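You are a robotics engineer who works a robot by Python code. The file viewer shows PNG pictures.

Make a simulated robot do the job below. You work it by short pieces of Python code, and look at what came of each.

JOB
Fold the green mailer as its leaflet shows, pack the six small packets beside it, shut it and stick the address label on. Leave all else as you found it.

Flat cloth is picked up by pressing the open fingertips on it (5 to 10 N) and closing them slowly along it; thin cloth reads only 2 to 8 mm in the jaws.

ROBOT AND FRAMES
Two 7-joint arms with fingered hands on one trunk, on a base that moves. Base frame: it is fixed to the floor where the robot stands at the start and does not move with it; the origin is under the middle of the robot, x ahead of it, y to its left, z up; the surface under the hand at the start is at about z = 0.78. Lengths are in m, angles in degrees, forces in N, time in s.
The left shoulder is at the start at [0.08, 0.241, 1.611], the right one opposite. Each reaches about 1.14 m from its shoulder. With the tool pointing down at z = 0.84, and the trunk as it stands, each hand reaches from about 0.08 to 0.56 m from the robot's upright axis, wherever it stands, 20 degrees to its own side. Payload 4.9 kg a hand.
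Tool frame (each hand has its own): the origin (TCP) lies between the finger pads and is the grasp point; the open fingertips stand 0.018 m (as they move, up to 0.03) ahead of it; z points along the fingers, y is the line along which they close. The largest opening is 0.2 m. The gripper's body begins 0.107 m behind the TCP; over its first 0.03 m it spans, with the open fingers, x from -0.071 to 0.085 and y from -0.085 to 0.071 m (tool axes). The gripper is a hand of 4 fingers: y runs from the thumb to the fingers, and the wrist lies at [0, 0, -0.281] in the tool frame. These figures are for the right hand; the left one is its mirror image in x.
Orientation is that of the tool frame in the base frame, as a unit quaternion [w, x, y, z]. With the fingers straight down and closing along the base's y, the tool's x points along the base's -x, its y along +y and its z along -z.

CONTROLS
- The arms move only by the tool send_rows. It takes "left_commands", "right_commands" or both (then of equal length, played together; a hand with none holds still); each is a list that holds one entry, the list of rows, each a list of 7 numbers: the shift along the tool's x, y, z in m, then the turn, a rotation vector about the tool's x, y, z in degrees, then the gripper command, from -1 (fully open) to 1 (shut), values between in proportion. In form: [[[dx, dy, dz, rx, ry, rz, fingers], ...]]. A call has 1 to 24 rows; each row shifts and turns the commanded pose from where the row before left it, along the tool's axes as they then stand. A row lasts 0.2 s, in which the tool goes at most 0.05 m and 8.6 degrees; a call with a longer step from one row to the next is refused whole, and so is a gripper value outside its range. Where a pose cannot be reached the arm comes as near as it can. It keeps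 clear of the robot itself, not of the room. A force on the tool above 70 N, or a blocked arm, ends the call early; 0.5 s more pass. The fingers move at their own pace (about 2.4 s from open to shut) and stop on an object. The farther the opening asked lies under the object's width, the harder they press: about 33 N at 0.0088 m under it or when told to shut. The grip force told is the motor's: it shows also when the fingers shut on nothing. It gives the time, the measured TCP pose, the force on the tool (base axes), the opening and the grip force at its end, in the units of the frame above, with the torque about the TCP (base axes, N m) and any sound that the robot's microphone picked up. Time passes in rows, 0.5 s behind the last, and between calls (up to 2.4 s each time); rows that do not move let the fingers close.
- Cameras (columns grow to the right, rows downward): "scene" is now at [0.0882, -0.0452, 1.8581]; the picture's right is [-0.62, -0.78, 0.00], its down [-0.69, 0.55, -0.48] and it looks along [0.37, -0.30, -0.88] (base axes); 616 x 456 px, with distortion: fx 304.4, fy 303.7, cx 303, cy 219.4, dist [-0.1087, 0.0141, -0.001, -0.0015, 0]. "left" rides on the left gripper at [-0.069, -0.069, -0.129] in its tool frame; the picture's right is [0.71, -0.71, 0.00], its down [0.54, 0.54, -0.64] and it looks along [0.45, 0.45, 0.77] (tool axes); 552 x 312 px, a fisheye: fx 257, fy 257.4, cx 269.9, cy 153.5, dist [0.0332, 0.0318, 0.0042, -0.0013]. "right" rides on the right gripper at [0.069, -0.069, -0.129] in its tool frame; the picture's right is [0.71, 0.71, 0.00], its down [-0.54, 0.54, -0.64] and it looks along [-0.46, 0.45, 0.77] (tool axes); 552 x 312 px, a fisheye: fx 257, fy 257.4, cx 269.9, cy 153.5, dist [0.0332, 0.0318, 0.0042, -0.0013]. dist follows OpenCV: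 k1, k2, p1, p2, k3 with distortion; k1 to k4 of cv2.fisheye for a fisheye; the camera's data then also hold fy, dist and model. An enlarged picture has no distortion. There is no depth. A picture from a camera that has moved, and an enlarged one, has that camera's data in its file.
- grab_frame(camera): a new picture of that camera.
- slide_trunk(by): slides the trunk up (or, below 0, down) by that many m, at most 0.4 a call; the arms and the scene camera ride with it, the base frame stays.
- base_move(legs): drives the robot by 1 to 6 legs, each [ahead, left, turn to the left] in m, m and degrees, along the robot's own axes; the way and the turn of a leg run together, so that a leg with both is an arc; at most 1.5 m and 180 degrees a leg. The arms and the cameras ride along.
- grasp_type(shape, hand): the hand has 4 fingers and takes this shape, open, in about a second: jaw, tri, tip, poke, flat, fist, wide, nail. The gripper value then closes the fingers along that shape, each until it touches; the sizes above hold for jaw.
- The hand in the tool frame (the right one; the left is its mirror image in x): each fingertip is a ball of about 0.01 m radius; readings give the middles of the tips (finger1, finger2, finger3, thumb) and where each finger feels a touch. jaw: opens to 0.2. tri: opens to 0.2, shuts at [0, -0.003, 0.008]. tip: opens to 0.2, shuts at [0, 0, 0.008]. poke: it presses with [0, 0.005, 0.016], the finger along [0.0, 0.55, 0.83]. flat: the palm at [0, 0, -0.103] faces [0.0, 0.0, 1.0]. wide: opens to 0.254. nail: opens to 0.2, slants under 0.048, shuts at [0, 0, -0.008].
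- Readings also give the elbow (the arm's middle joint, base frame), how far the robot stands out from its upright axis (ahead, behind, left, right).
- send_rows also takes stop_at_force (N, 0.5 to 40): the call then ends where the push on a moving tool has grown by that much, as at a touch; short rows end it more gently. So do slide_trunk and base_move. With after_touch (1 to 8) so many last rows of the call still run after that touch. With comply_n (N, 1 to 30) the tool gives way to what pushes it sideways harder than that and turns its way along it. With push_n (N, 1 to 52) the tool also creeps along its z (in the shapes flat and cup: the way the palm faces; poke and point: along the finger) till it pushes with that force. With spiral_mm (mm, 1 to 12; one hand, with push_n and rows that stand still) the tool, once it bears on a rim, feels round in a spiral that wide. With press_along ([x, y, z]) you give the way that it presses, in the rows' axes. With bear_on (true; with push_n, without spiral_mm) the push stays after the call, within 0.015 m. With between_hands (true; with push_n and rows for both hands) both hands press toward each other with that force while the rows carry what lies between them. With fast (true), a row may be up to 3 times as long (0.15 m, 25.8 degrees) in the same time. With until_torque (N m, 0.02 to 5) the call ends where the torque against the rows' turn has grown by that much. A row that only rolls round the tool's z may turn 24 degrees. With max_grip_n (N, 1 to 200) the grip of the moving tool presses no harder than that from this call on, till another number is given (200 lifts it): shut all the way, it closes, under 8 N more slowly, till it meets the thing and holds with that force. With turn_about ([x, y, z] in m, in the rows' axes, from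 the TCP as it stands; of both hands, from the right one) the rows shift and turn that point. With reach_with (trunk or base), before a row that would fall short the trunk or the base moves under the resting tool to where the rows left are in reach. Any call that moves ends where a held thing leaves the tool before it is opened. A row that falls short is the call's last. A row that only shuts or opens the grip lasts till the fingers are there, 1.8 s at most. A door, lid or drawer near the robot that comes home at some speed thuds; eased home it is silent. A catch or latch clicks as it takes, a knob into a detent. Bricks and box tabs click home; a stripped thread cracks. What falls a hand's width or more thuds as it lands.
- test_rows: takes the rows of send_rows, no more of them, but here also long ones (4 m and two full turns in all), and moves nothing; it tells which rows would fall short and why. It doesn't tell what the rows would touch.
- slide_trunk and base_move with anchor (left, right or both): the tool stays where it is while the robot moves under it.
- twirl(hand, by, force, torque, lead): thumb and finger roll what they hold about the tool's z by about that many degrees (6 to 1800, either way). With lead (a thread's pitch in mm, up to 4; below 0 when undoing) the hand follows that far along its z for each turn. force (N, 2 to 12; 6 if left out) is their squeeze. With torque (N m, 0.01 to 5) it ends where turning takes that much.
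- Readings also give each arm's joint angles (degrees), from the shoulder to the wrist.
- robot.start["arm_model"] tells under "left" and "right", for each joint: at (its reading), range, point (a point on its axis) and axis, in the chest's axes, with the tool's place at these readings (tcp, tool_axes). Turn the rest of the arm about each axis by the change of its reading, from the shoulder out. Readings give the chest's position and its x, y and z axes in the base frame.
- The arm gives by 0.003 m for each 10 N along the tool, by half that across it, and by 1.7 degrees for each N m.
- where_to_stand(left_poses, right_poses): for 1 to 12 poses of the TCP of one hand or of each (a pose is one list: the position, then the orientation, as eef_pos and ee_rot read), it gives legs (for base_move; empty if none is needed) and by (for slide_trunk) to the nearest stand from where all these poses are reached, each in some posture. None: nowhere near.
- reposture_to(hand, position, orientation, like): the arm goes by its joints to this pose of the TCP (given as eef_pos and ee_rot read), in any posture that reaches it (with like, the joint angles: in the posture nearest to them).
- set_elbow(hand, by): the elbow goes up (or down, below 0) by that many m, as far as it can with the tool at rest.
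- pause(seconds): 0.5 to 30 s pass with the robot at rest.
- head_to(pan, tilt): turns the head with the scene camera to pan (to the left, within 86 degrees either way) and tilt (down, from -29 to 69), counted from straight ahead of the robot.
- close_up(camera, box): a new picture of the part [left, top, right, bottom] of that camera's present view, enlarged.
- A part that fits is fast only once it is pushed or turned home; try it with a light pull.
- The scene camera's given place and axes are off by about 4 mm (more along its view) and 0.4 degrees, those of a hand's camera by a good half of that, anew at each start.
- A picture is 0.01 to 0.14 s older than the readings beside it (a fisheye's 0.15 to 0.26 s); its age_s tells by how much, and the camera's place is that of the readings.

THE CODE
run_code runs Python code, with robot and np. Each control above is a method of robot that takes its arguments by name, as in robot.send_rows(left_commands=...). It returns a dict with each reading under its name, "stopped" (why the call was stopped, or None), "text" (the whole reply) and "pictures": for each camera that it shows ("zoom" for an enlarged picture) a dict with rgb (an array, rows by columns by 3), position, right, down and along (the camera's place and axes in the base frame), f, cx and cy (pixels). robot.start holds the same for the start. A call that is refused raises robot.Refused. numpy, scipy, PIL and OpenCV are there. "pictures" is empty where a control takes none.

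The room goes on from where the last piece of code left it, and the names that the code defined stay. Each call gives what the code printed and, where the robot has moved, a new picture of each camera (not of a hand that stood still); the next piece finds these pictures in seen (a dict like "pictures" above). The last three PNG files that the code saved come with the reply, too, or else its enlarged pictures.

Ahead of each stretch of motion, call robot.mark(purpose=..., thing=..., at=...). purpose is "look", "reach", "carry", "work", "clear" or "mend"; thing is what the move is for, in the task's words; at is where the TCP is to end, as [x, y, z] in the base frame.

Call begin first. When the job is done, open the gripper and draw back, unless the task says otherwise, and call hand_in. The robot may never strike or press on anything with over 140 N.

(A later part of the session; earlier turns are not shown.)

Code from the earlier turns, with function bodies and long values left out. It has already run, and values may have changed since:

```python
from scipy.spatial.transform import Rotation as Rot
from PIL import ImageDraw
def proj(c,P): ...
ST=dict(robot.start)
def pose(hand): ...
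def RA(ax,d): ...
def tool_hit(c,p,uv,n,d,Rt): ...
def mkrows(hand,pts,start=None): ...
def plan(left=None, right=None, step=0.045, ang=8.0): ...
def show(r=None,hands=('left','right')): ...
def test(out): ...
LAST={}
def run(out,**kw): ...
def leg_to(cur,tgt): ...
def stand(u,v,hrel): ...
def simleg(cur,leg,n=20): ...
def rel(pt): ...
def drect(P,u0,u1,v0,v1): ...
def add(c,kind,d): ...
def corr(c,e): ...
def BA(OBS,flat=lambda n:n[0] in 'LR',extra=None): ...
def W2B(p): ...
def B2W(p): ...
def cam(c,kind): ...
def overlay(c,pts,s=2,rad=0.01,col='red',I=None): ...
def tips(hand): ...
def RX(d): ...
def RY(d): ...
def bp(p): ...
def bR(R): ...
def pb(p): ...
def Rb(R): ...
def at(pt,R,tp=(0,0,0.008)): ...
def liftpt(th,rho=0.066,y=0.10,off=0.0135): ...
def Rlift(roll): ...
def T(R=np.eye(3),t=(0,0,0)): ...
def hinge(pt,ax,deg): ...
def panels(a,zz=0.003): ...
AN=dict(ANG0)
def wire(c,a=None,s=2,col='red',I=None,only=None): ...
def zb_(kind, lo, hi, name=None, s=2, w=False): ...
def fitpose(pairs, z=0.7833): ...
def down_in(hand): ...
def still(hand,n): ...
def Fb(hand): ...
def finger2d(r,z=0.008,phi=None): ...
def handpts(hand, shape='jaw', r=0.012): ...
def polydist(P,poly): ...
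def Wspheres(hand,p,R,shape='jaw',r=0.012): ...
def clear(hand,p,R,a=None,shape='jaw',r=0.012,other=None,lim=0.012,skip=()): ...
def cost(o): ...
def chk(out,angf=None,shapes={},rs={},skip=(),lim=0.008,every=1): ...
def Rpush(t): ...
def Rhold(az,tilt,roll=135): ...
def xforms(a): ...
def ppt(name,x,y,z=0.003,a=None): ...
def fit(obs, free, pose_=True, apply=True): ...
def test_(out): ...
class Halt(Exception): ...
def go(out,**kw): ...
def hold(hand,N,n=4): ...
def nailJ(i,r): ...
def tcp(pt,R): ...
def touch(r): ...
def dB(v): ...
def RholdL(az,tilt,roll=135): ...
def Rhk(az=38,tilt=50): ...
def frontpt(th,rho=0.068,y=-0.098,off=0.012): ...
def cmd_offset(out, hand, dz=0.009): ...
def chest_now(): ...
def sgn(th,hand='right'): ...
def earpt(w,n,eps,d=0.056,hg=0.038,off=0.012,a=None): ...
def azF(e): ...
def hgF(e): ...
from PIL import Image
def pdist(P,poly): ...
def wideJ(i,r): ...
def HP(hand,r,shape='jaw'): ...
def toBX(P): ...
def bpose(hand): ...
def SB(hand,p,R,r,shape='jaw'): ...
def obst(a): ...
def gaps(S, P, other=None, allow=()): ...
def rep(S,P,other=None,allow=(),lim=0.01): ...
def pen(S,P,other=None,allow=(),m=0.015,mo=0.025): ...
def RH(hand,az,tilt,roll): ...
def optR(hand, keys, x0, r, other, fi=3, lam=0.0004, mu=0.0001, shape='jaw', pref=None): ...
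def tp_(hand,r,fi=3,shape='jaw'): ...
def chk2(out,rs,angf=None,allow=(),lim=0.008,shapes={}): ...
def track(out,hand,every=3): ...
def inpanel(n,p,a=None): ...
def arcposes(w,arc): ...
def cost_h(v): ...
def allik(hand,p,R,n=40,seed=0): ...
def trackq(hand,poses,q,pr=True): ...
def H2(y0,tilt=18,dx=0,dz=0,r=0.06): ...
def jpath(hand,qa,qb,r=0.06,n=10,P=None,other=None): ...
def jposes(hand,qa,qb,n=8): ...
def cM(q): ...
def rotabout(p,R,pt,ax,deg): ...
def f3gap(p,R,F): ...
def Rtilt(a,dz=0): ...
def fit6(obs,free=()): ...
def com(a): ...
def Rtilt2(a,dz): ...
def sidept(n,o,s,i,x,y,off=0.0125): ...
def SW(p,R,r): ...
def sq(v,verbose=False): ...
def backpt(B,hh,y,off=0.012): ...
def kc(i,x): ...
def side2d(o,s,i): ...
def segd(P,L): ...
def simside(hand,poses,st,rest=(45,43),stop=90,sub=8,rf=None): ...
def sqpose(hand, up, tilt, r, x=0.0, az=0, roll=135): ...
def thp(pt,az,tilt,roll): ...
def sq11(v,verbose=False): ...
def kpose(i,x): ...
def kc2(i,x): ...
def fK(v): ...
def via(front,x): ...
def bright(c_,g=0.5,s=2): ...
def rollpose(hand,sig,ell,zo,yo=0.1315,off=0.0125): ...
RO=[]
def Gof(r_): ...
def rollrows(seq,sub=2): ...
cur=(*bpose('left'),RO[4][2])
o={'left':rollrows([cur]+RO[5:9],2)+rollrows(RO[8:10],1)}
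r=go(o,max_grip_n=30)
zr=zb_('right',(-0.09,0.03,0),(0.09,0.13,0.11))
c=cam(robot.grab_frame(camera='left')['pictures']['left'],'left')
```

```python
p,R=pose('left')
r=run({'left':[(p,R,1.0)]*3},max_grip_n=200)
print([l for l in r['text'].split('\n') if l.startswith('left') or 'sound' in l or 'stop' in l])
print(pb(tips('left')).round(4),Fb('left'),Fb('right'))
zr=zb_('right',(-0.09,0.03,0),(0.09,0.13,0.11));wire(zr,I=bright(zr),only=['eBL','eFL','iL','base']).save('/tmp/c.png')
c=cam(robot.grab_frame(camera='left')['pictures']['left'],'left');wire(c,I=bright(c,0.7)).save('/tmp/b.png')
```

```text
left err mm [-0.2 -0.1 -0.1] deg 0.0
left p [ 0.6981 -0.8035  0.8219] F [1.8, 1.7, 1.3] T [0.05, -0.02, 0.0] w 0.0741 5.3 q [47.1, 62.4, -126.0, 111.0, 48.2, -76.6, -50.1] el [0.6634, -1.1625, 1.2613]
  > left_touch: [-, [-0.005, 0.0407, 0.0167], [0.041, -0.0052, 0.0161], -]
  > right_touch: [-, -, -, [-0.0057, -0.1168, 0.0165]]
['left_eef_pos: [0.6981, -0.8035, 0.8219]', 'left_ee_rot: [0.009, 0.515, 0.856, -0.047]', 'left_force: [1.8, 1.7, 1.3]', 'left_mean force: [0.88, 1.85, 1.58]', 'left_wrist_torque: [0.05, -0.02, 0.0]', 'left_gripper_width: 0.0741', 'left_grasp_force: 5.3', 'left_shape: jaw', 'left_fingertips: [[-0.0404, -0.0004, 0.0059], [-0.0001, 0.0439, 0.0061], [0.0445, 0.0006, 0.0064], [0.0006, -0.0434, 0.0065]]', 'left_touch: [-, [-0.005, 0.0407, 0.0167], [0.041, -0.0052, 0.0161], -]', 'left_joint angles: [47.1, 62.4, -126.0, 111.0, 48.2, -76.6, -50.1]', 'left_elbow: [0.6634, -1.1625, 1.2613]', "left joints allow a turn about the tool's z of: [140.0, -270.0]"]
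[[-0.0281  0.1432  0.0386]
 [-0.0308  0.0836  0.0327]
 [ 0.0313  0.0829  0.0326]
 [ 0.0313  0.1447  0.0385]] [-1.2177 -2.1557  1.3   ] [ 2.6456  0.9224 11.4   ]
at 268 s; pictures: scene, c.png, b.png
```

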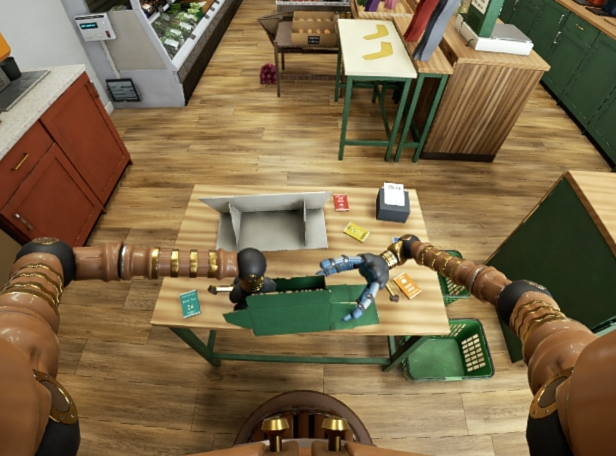

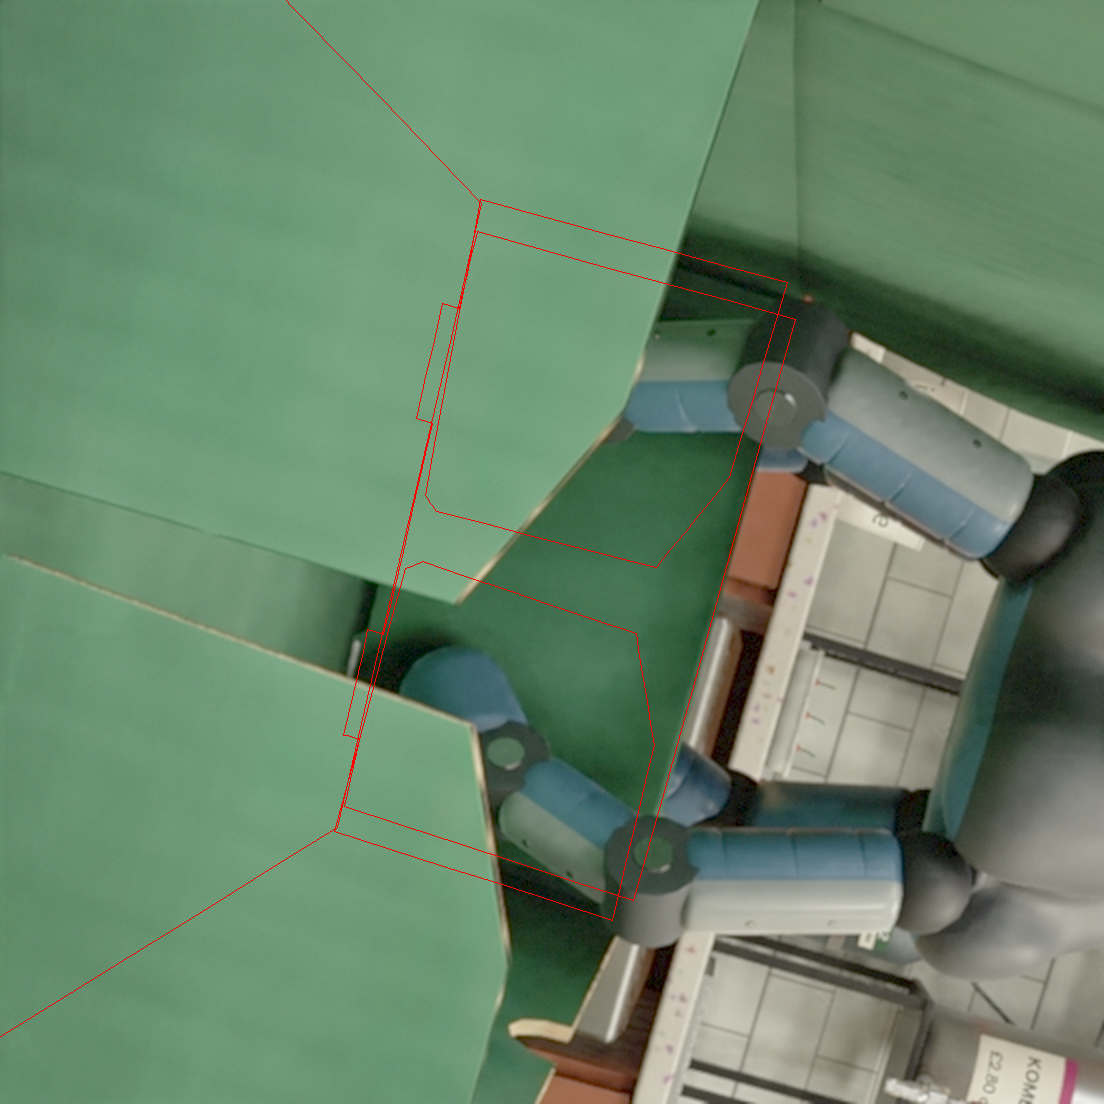

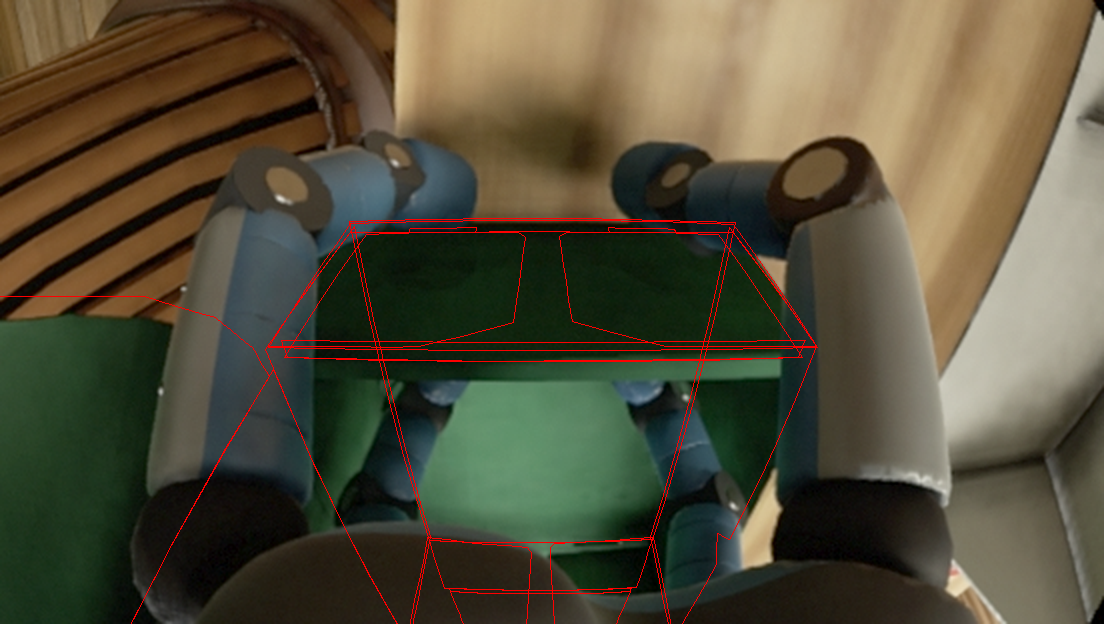

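```python
p,R=bpose('left')
r=go(plan(left=[(*tcp(p+[0,0.018,-0.001],R),1.0)],step=0.003),stop_at_force=7)
print([l for l in r['text'].split('\n') if l.startswith('left') or 'sound' in l or 'stop' in l])
print(pb(tips('left')).round(4),Fb('left'),Fb('right'))
zr=zb_('right',(-0.09,0.03,0),(0.09,0.13,0.11));wire(zr,I=bright(zr),only=['eBL','eFL','iL','base']).save('/tmp/c.png')
c=cam(robot.grab_frame(camera='left')['pictures']['left'],'left');wire(c,I=bright(c,0.7)).save('/tmp/b.png')
z=zb_('scene',(-0.12,-0.2,0),(0.12,0.2,0.15),'/tmp/a.png',w=True)
```

```text
left err mm [ 4.4 12.4 -1.4] deg 0.36
STOPPED: stopped in row 5 (left hand): the force on the tool changed by as much as was asked; the commanded pose now lies on the row's line, as far along as the tool got
left p [ 0.6972 -0.8083  0.8195] F [2.0, 4.9, 0.8] T [0.12, -0.02, 0.02] w 0.0745 5.2 q [47.7, 62.6, -126.3, 111.2, 48.2, -76.1, -50.5] el [0.6622, -1.1646, 1.2622]
  > left_touch: [-, [-0.0037, 0.0432, 0.0159], [0.0432, -0.0032, 0.0156], -]
  > right_touch: [[0.0994, 0.0038, -0.0043], -, -, [-0.0066, -0.1172, 0.0103]]
['left_eef_pos: [0.6972, -0.8083, 0.8195]', 'left_ee_rot: [0.008, 0.515, 0.856, -0.044]', 'left_force: [2.0, 4.9, 0.8]', 'left_wrist_torque: [0.12, -0.02, 0.02]', 'left_gripper_width: 0.0745', 'left_grasp_force: 5.2', 'left_shape: jaw', 'left_fingertips: [[-0.0404, -0.0004, 0.0059], [0.0019, 0.045, 0.006], [0.0446, 0.002, 0.0055], [0.0006, -0.0434, 0.0065]]', 'left_touch: [-, [-0.0037, 0.0432, 0.0159], [0.0432, -0.0032, 0.0156], -]', 'left_joint angles: [47.7, 62.6, -126.3, 111.2, 48.2, -76.1, -50.5]', 'left_elbow: [0.6622, -1.1646, 1.2622]', "left joints allow a turn about the tool's z of: [140.0, -270.0]", "stopped in row 5 (left hand): the force on the tool changed by as much as was asked; the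 commanded pose now lies on the row's line, as far along as the tool got"]
[[-0.0287  0.148   0.036 ]
 [-0.0307  0.0862  0.0304]
 [ 0.0299  0.0865  0.0313]
 [ 0.0307  0.1496  0.0359]] [-0.4639 -5.2721  0.8   ] [ 1.9542  1.1274 13.5   ]
at 273 s; pictures: scene, left, c.png, b.png, a.png
```

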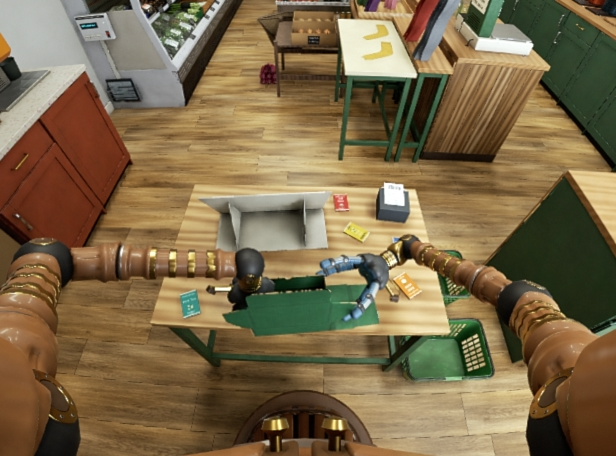

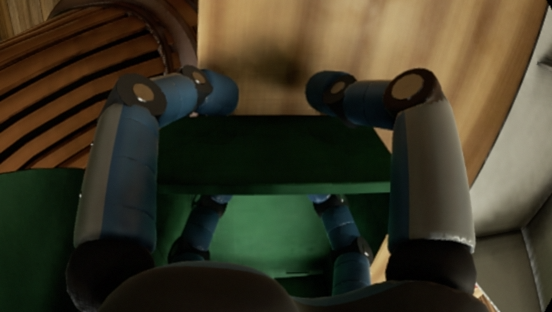

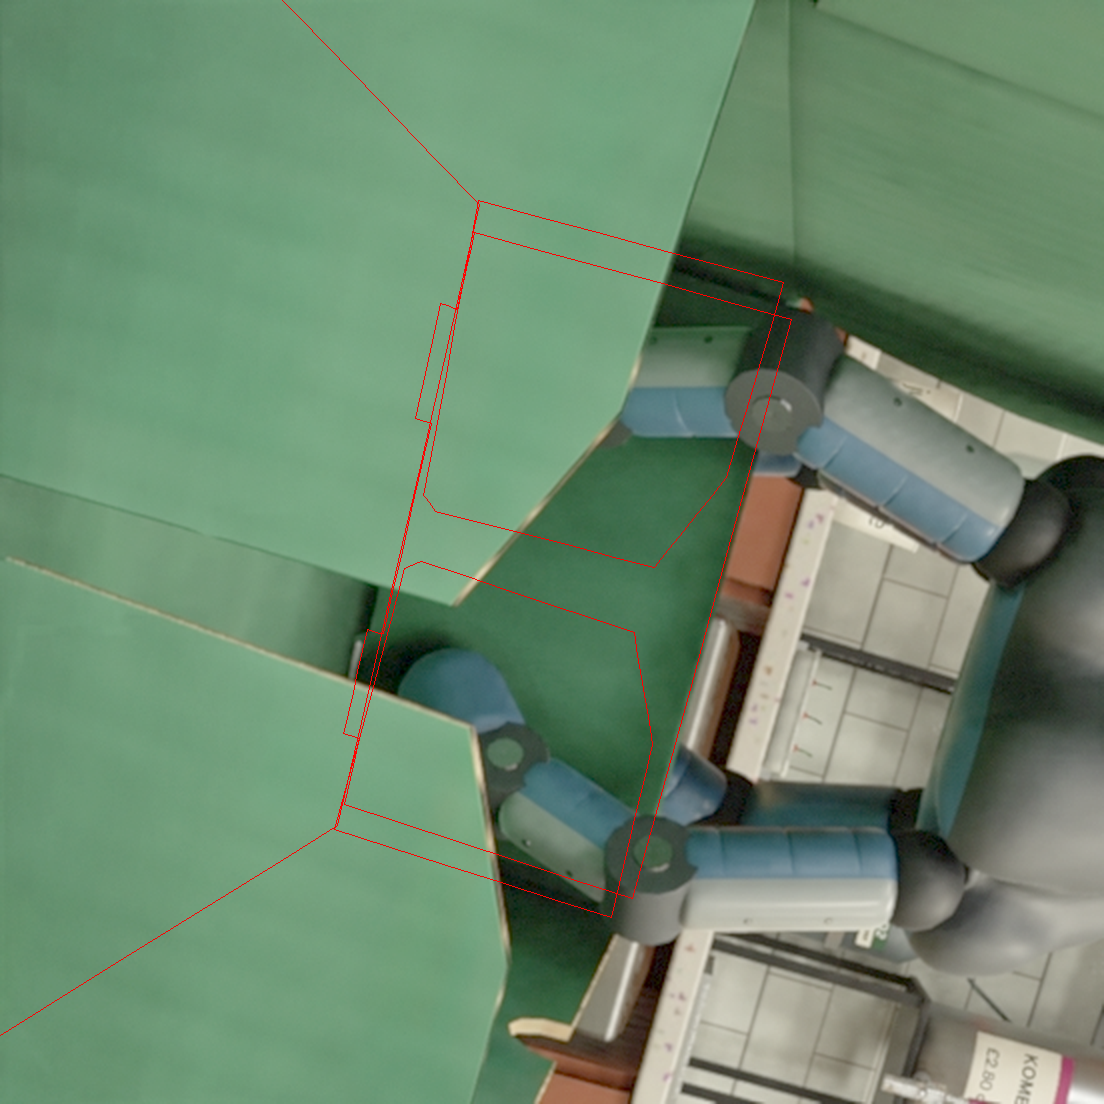

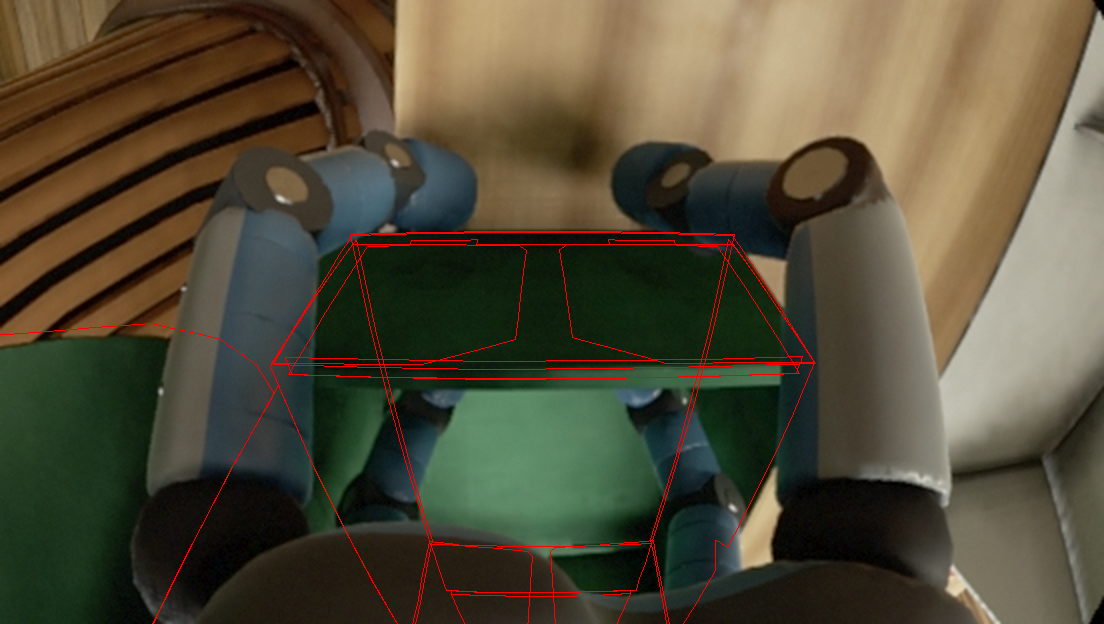

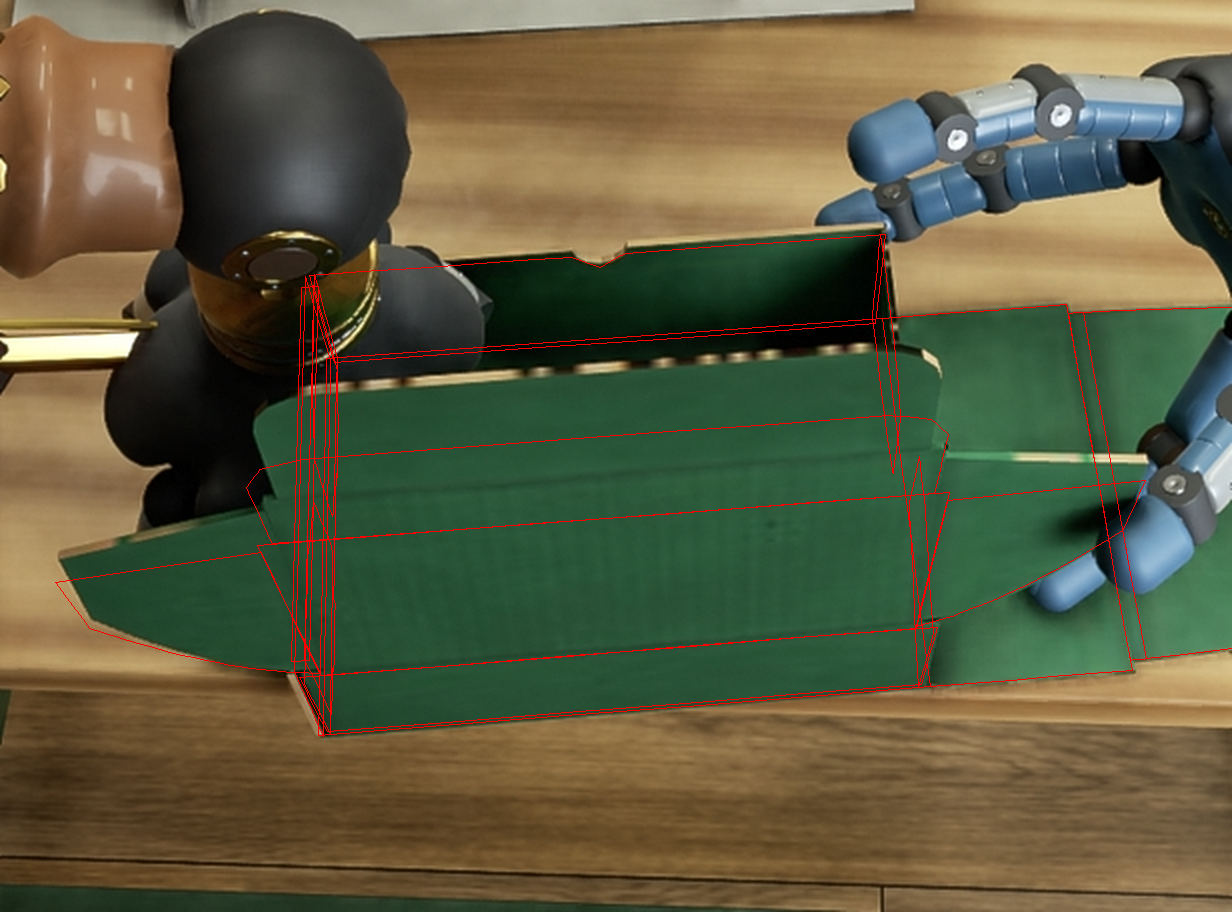

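```python
p,R=bpose('left');P_=tcp(p+[0,-0.002,-0.008],R)
r=run({'left':[(*tcp(p+[0,-0.001,-0.003],R),0.16),(*P_,0.16)]})
print(ST['left_fingertips'],touch(r))
p,R=pose('left')
r=run({'left':[(p,R,1.0)]*3},max_grip_n=200)
print([l for l in r['text'].split('\n') if l.startswith('left') or 'sound' in l or 'stop' in l])
print(pb(tips('left')).round(4),Fb('left'),Fb('right'))
zr=zb_('right',(-0.09,0.03,0),(0.09,0.13,0.11));wire(zr,I=bright(zr),only=['eBL','eFL','iL','base']).save('/tmp/c.png')
c=cam(robot.grab_frame(camera='left')['pictures']['left'],'left');wire(c,I=bright(c,0.7)).save('/tmp/b.png')
```

```text
left err mm [-1.5 -1.   0.5] deg 0.38
left p [ 0.6963 -0.8074  0.812 ] F [-0.1, 1.6, 0.5] T [0.02, 0.0, -0.03] w 0.0845 0.1 q [47.3, 62.1, -126.5, 110.0, 47.8, -75.8, -50.6] el [0.6653, -1.1581, 1.2564]
  > left_touch: [-, [-0.0045, 0.0473, 0.0124], [0.0461, -0.0066, 0.0122], -]
  > right_touch: [[0.0999, 0.0044, -0.0042], -, -, [-0.0062, -0.1178, 0.0133]]
[[-0.0513, -0.0001, 0.0073], [-0.0003, 0.0524, 0.0076], [0.0534, 0.0, 0.0088], [0.0001, -0.0518, 0.0078]] ['left_touch: [-, [-0.0045, 0.0473, 0.0124], [0.0461, -0.0066, 0.0122], -]', 'right_touch: [[0.0999, 0.0044, -0.0042], -, -, [-0.0062, -0.1178, 0.0133]]']
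left err mm [ 0.4 -0.5  0.8] deg 0.1
left p [ 0.6967 -0.8079  0.8128] F [-2.0, -4.2, 0.5] T [0.05, -0.04, -0.09] w 0.0263 32.7 q [47.4, 62.1, -126.6, 110.0, 47.8, -75.8, -50.8] el [0.6657, -1.1621, 1.2562]
  > left_touch: [-, [-0.0021, 0.0184, 0.0054], [0.0186, -0.0014, 0.0064], -]
  > right_touch: [[0.1003, 0.0039, -0.0059], -, [-0.1036, -0.0027, 0.0116], [-0.0067, -0.118, 0.0148]]
['left_eef_pos: [0.6967, -0.8079, 0.8128]', 'left_ee_rot: [0.009, 0.515, 0.856, -0.047]', 'left_force: [-2.0, -4.2, 0.5]', 'left_mean force: [-0.03, -0.54, 0.52]', 'left_wrist_torque: [0.05, -0.04, -0.09]', 'left_gripper_width: 0.0263', 'left_grasp_force: 32.7', 'left_shape: jaw', 'left_fingertips: [[-0.0082, 0.0034, 0.0059], [0.0037, 0.0221, -0.0019], [0.0235, 0.0031, -0.0006], [0.0004, -0.0069, 0.0041]]', 'left_touch: [-, [-0.0021, 0.0184, 0.0054], [0.0186, -0.0014, 0.0064], -]', 'left_joint angles: [47.4, 62.1, -126.6, 110.0, 47.8, -75.8, -50.8]', 'left_elbow: [0.6657, -1.1621, 1.2562]', "left joints allow a turn about the tool's z of: [140.0, -270.0]"]
[[-0.0079  0.1225  0.0272]
 [-0.0127  0.1002  0.0329]
 [ 0.0147  0.0998  0.0317]
 [ 0.0054  0.1235  0.0292]] [0.6706 4.6033 0.5   ] [ 0.9554  0.2953 13.4   ]
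at 280 s; pictures: scene, left, c.png, b.png
```

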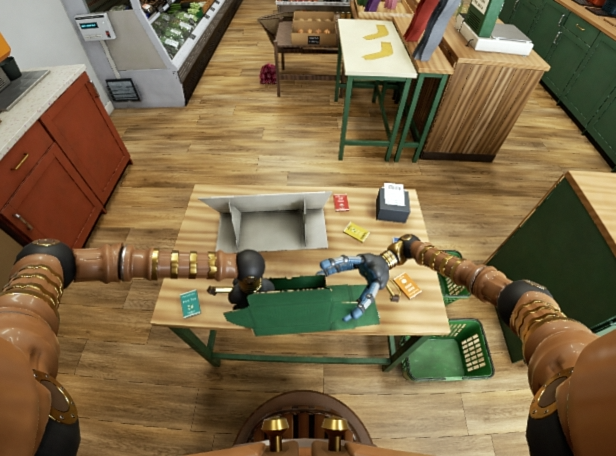

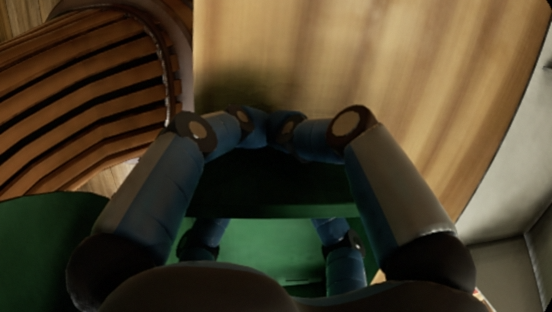

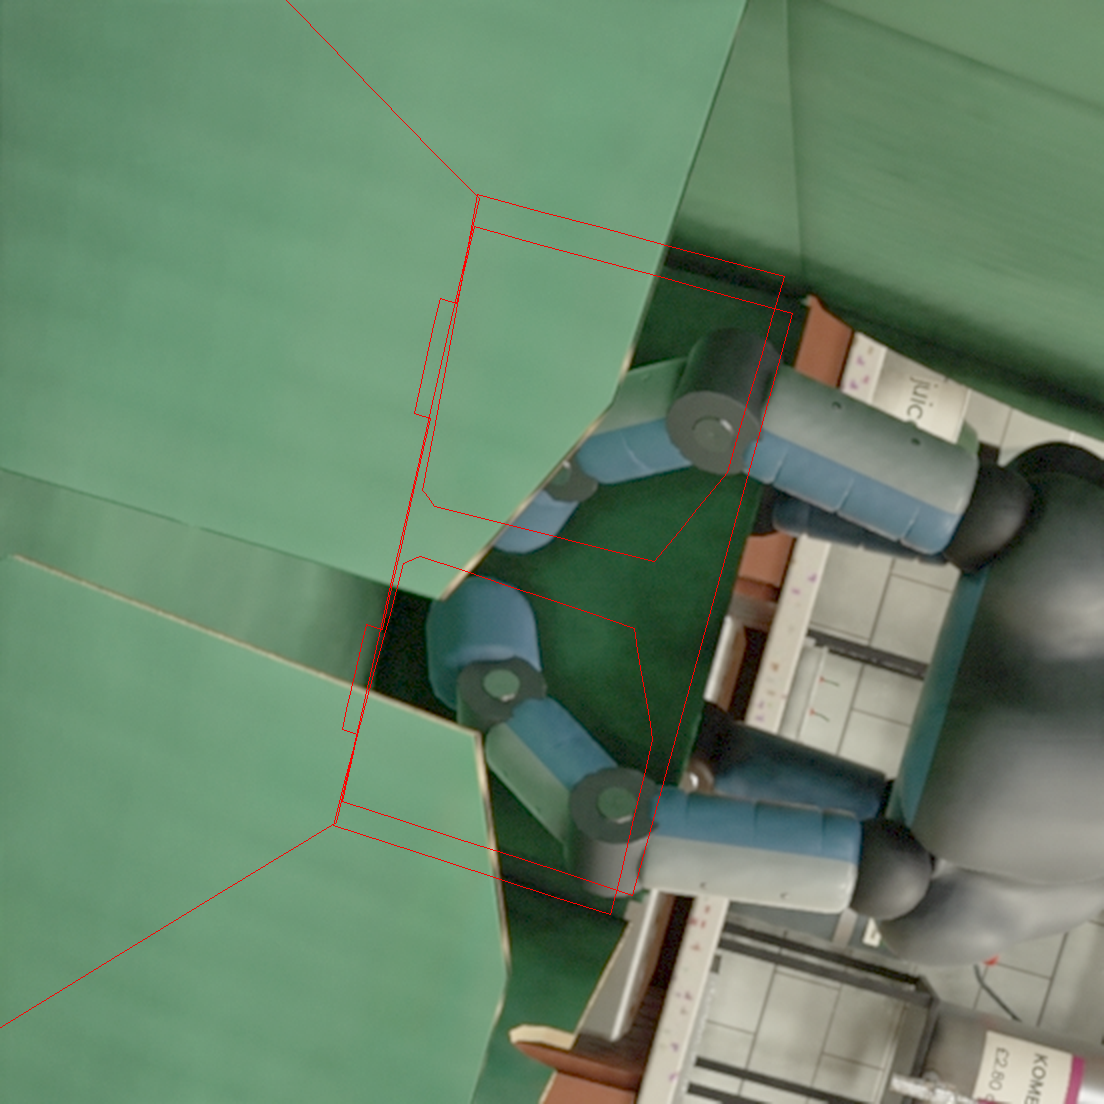

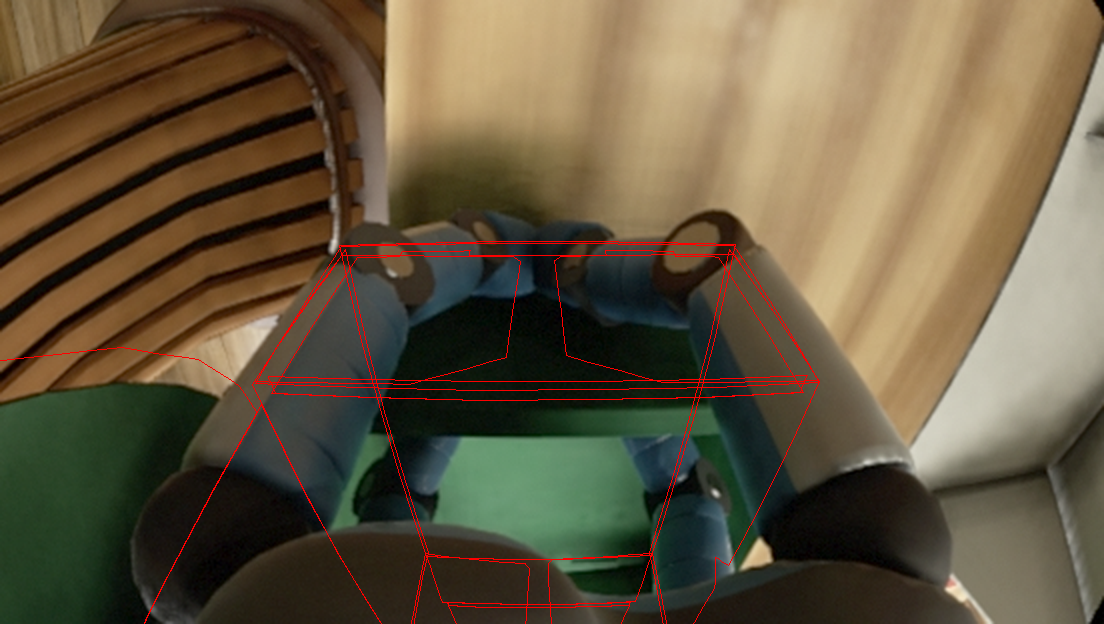

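```python
print(LAST['r']['text'][-900:])
z=zb_('scene',(-0.12,-0.2,0),(0.12,0.2,0.15),'/tmp/a.png',w=True)
z2=zb_('scene',(-0.1,0.09,0),(-0.05,0.14,0.09));bright(z2,0.6).save('/tmp/b.png')
zr=zb_('right',(-0.08,0.1,0.06),(0.08,0.125,0.095));wire(zr,I=bright(zr),only=['sL','iL','oL']).save('/tmp/c.png')
```

```text
0.219]
right_force: [-1.0, 0.0, 13.4]
right_mean force: [-1.42, -0.8, 11.74]
right_still pressing with: 12
right_wrist_torque: [0.09, -0.55, 0.03]
right_gripper_width: 0.1995
right_grasp_force: 0.0
right_shape: jaw
right_fingertips: [[0.1103, 0.0004, 0.0088], [0.0, 0.1106, 0.0082], [-0.1092, -0.0005, 0.0084], [-0.0002, -0.1101, 0.0089]]
right_touch: [[0.1003, 0.0039, -0.0059], -, [-0.1036, -0.0027, 0.0116], [-0.0067, -0.118, 0.0148]]
right_joint angles: [49.6, 47.2, -108.9, 58.2, 139.1, -89.0, -94.3]
right_elbow: [1.0661, -0.2897, 1.1758]
left joints allow a turn about the tool's z of: [140.0, -270.0]
trunk travel left (down, up): [-0.506, 0.334]
robot x, y, heading: [1.1878, -0.8317, 158.4]
stands out: [0.696, 0.3, 0.579, 0.542]
chest position: [1.1857, -0.8306, 1.489]
chest axes: [[-0.9294, 0.369, -0.0035], [-0.369, -0.9294, -0.0004], [-0.0034, 0.0009, 1.0]]
head pan, tilt: [0.1, 52.0]
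at 280 s; pictures: a.png, b.png, c.png
```

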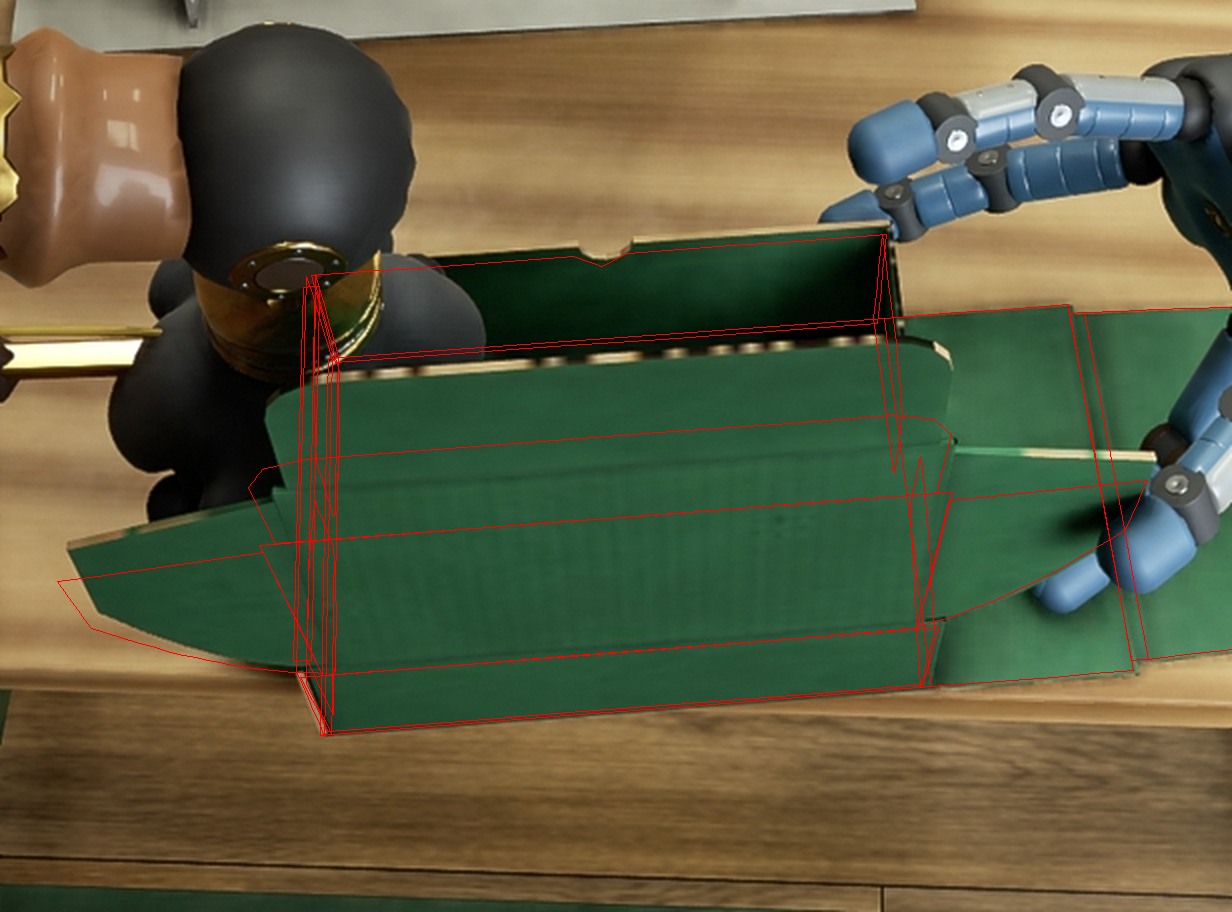

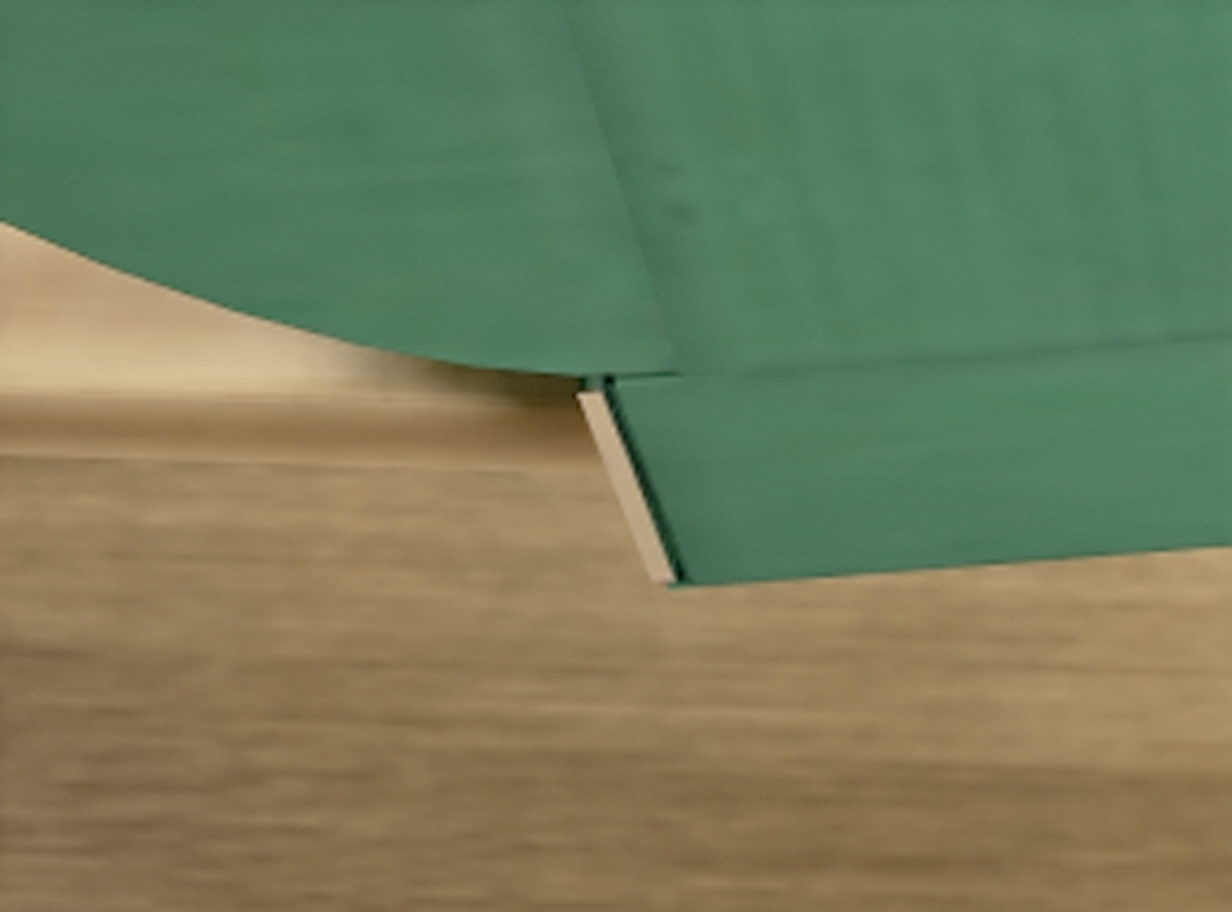

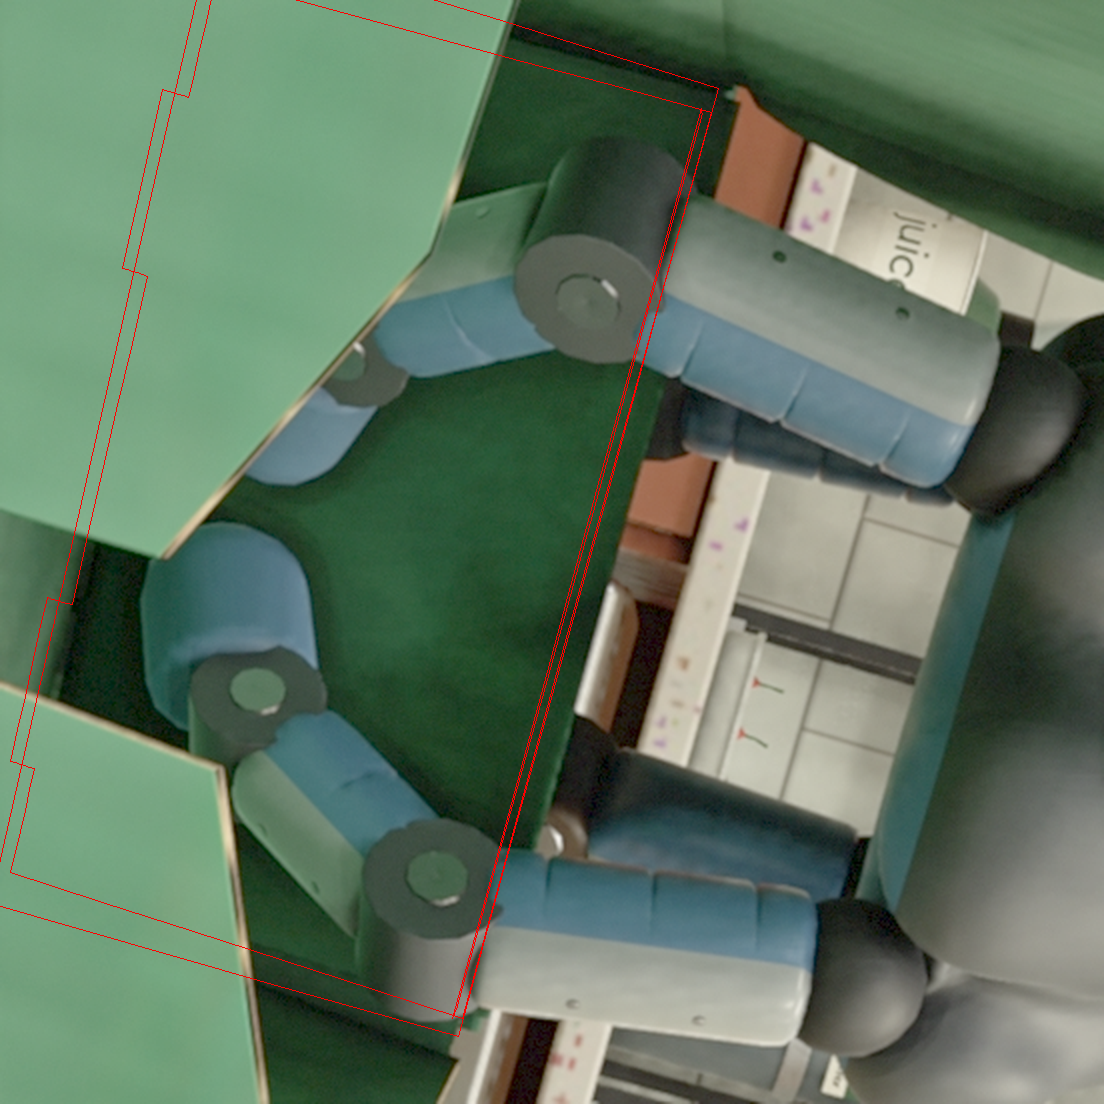

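```python
p,R=bpose('left')
r=run({'left':[(*tcp(p+[0,0.002,-0.002],R),1.0)]*6},push_n=22,press_along=down_in('left'))
print([l for l in r['text'].split('\n') if not l.startswith('right')][:22])
print(pb(tips('left')).round(4),Fb('left'),Fb('right'))
zr=zb_('right',(-0.08,0.1,0.06),(0.08,0.125,0.095));wire(zr,I=bright(zr),only=['sL','iL','oL']).save('/tmp/c.png')
c=cam(robot.grab_frame(camera='left')['pictures']['left'],'left');wire(c,I=bright(c,0.7)).save('/tmp/b.png')
```

```text
left err mm [-1.6  1.4 -2.2] deg 0.36
left p [ 0.6945 -0.8084  0.8086] F [-1.0, -5.6, 22.1] T [0.1, -0.12, -0.13] w 0.0268 33.1 q [47.5, 62.0, -126.8, 109.3, 47.7, -75.1, -51.3] el [0.6665, -1.1631, 1.258]
  > left_touch: [-, [-0.0008, 0.0185, 0.006], [0.0177, -0.001, 0.006], -]
  > right_touch: [[0.1001, 0.0037, -0.0056], -, [-0.1034, -0.0033, 0.0122], [-0.0061, -0.1187, 0.0124]]
['time_s: 281.5', 'left_eef_pos: [0.6945, -0.8084, 0.8086]', 'left_ee_rot: [0.008, 0.517, 0.855, -0.045]', 'left_force: [-1.0, -5.6, 22.1]', 'left_mean force: [-0.93, -4.71, 20.9]', 'left_wrist_torque: [0.1, -0.12, -0.13]', 'left_gripper_width: 0.0268', 'left_grasp_force: 33.1', 'left_shape: jaw', 'left_fingertips: [[-0.0079, 0.0033, 0.0047], [0.0047, 0.0236, -0.002], [0.0239, 0.0046, -0.0018], [0.0004, -0.0069, 0.0041]]', 'left_touch: [-, [-0.0008, 0.0185, 0.006], [0.0177, -0.001, 0.006], -]', 'left_joint angles: [47.5, 62.0, -126.8, 109.3, 47.7, -75.1, -51.3]', 'left_elbow: [0.6665, -1.1631, 1.258]', "left joints allow a turn about the tool's z of: [140.0, -270.0]", 'trunk travel left (down, up): [-0.506, 0.334]', 'robot x, y, heading: [1.1878, -0.8317, 158.4]', 'stands out: [0.695, 0.3, 0.579, 0.541]', 'chest position: [1.187, -0.8306, 1.4885]', 'chest axes: [[-0.9294, 0.369, -0.0023], [-0.369, -0.9294, -0.0001],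 [-0.0021, 0.0007, 1.0]]', 'head pan, tilt: [0.1, 52.0]']
[[-0.0057  0.1234  0.0242]
 [-0.0112  0.0996  0.0287]
 [ 0.0158  0.0994  0.0286]
 [ 0.0074  0.1246  0.025 ]] [-0.6983  5.6456 22.1   ] [-0.4117 -0.0226 10.9   ]
at 282 s; pictures: scene, left, c.png, b.png
```

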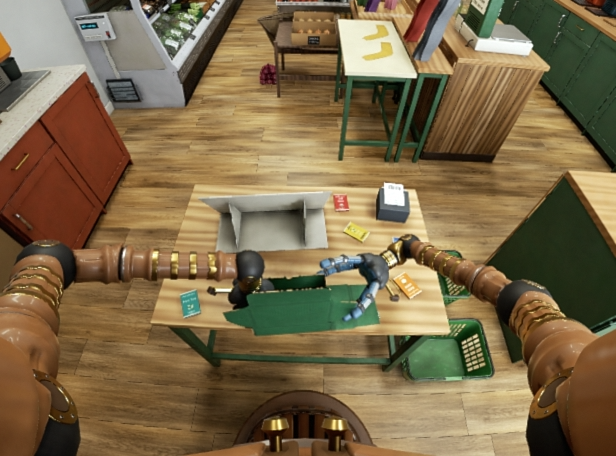

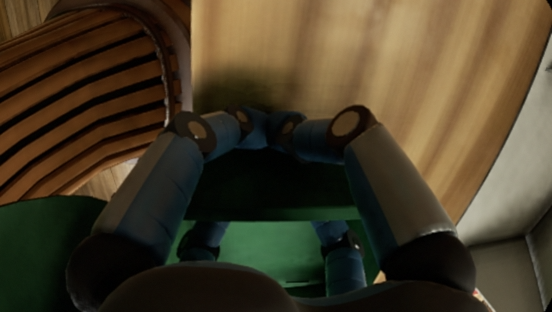

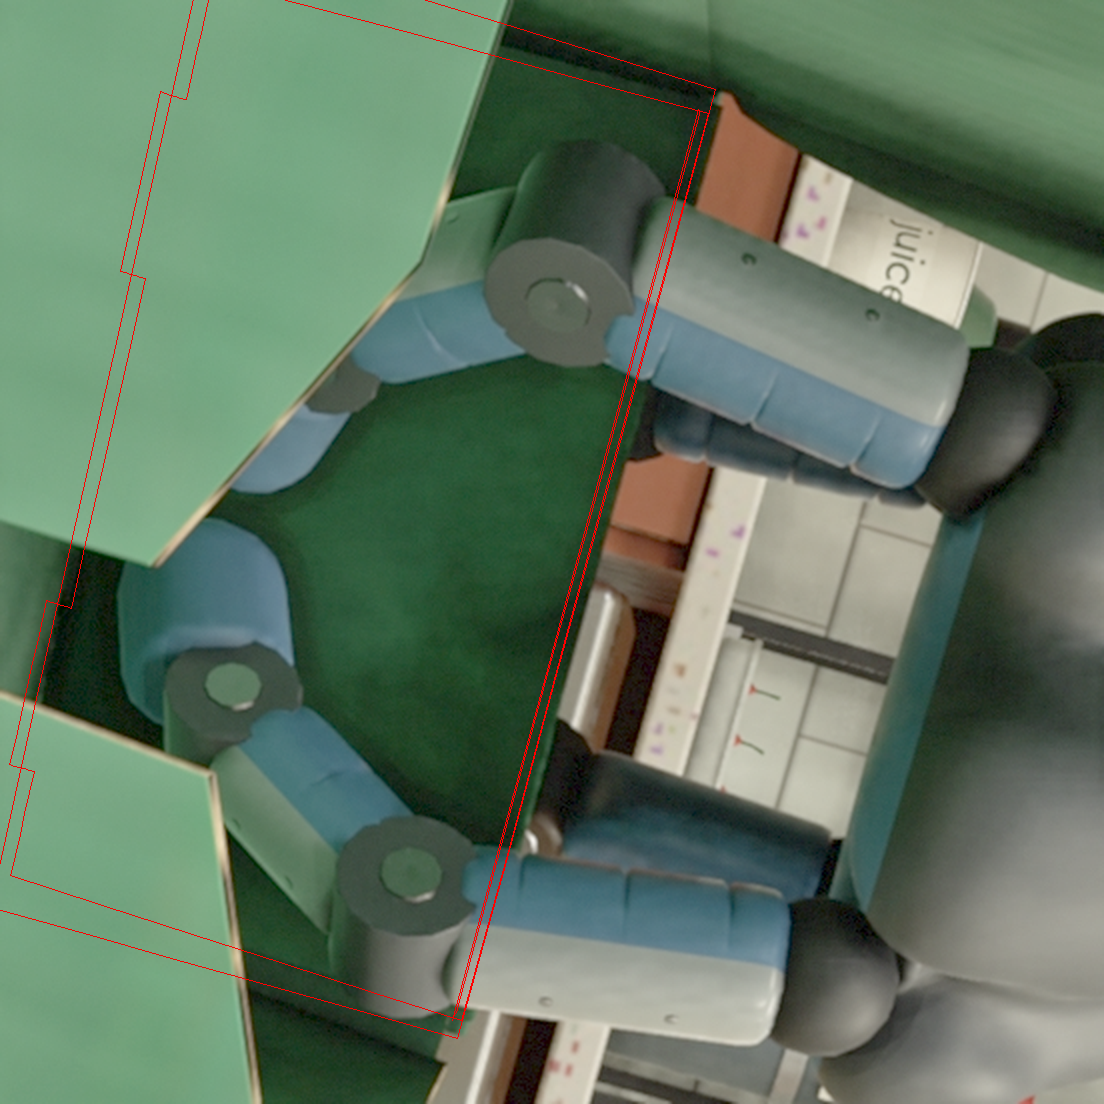

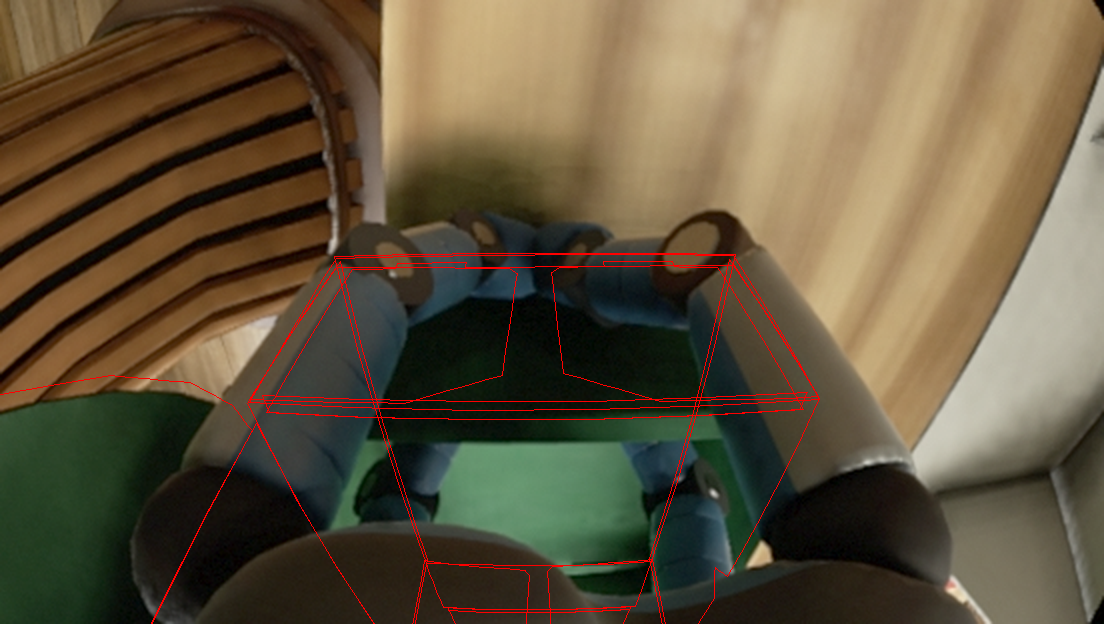

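```python
zr=zb_('right',(0.005,0.1,-0.005),(0.045,0.125,0.02));bright(zr,0.35).save('/tmp/a.png');wire(zr,I=bright(zr,0.35),only=['iL','base']).save('/tmp/c.png')
zl=zb_('left',(-0.04,0.105,0.075),(0.04,0.125,0.09));I=bright(zl,0.6);d=ImageDraw.Draw(I)
for s_,col,x0 in((90,'red',-0.03),(65,'yellow',0.005)):
    a=dict(AN,sL=s_,iL=180-s_)
    for n,y in(('oL',0.198),('sL',0.198),('sL',0.2045),('iL',0.2045)):
        q=(proj(zl,[bp(ppt(n,x,y,0.0,a)) for x in(x0,x0+0.025)])+0.5)*2-0.5;d.line([tuple(x) for x in q],fill=col)
I.save('/tmp/b.png');print(pb(zl['position']))
```

```text
[0.0017 0.2092 0.1702]
at 282 s; pictures: a.png, c.png, b.png
```

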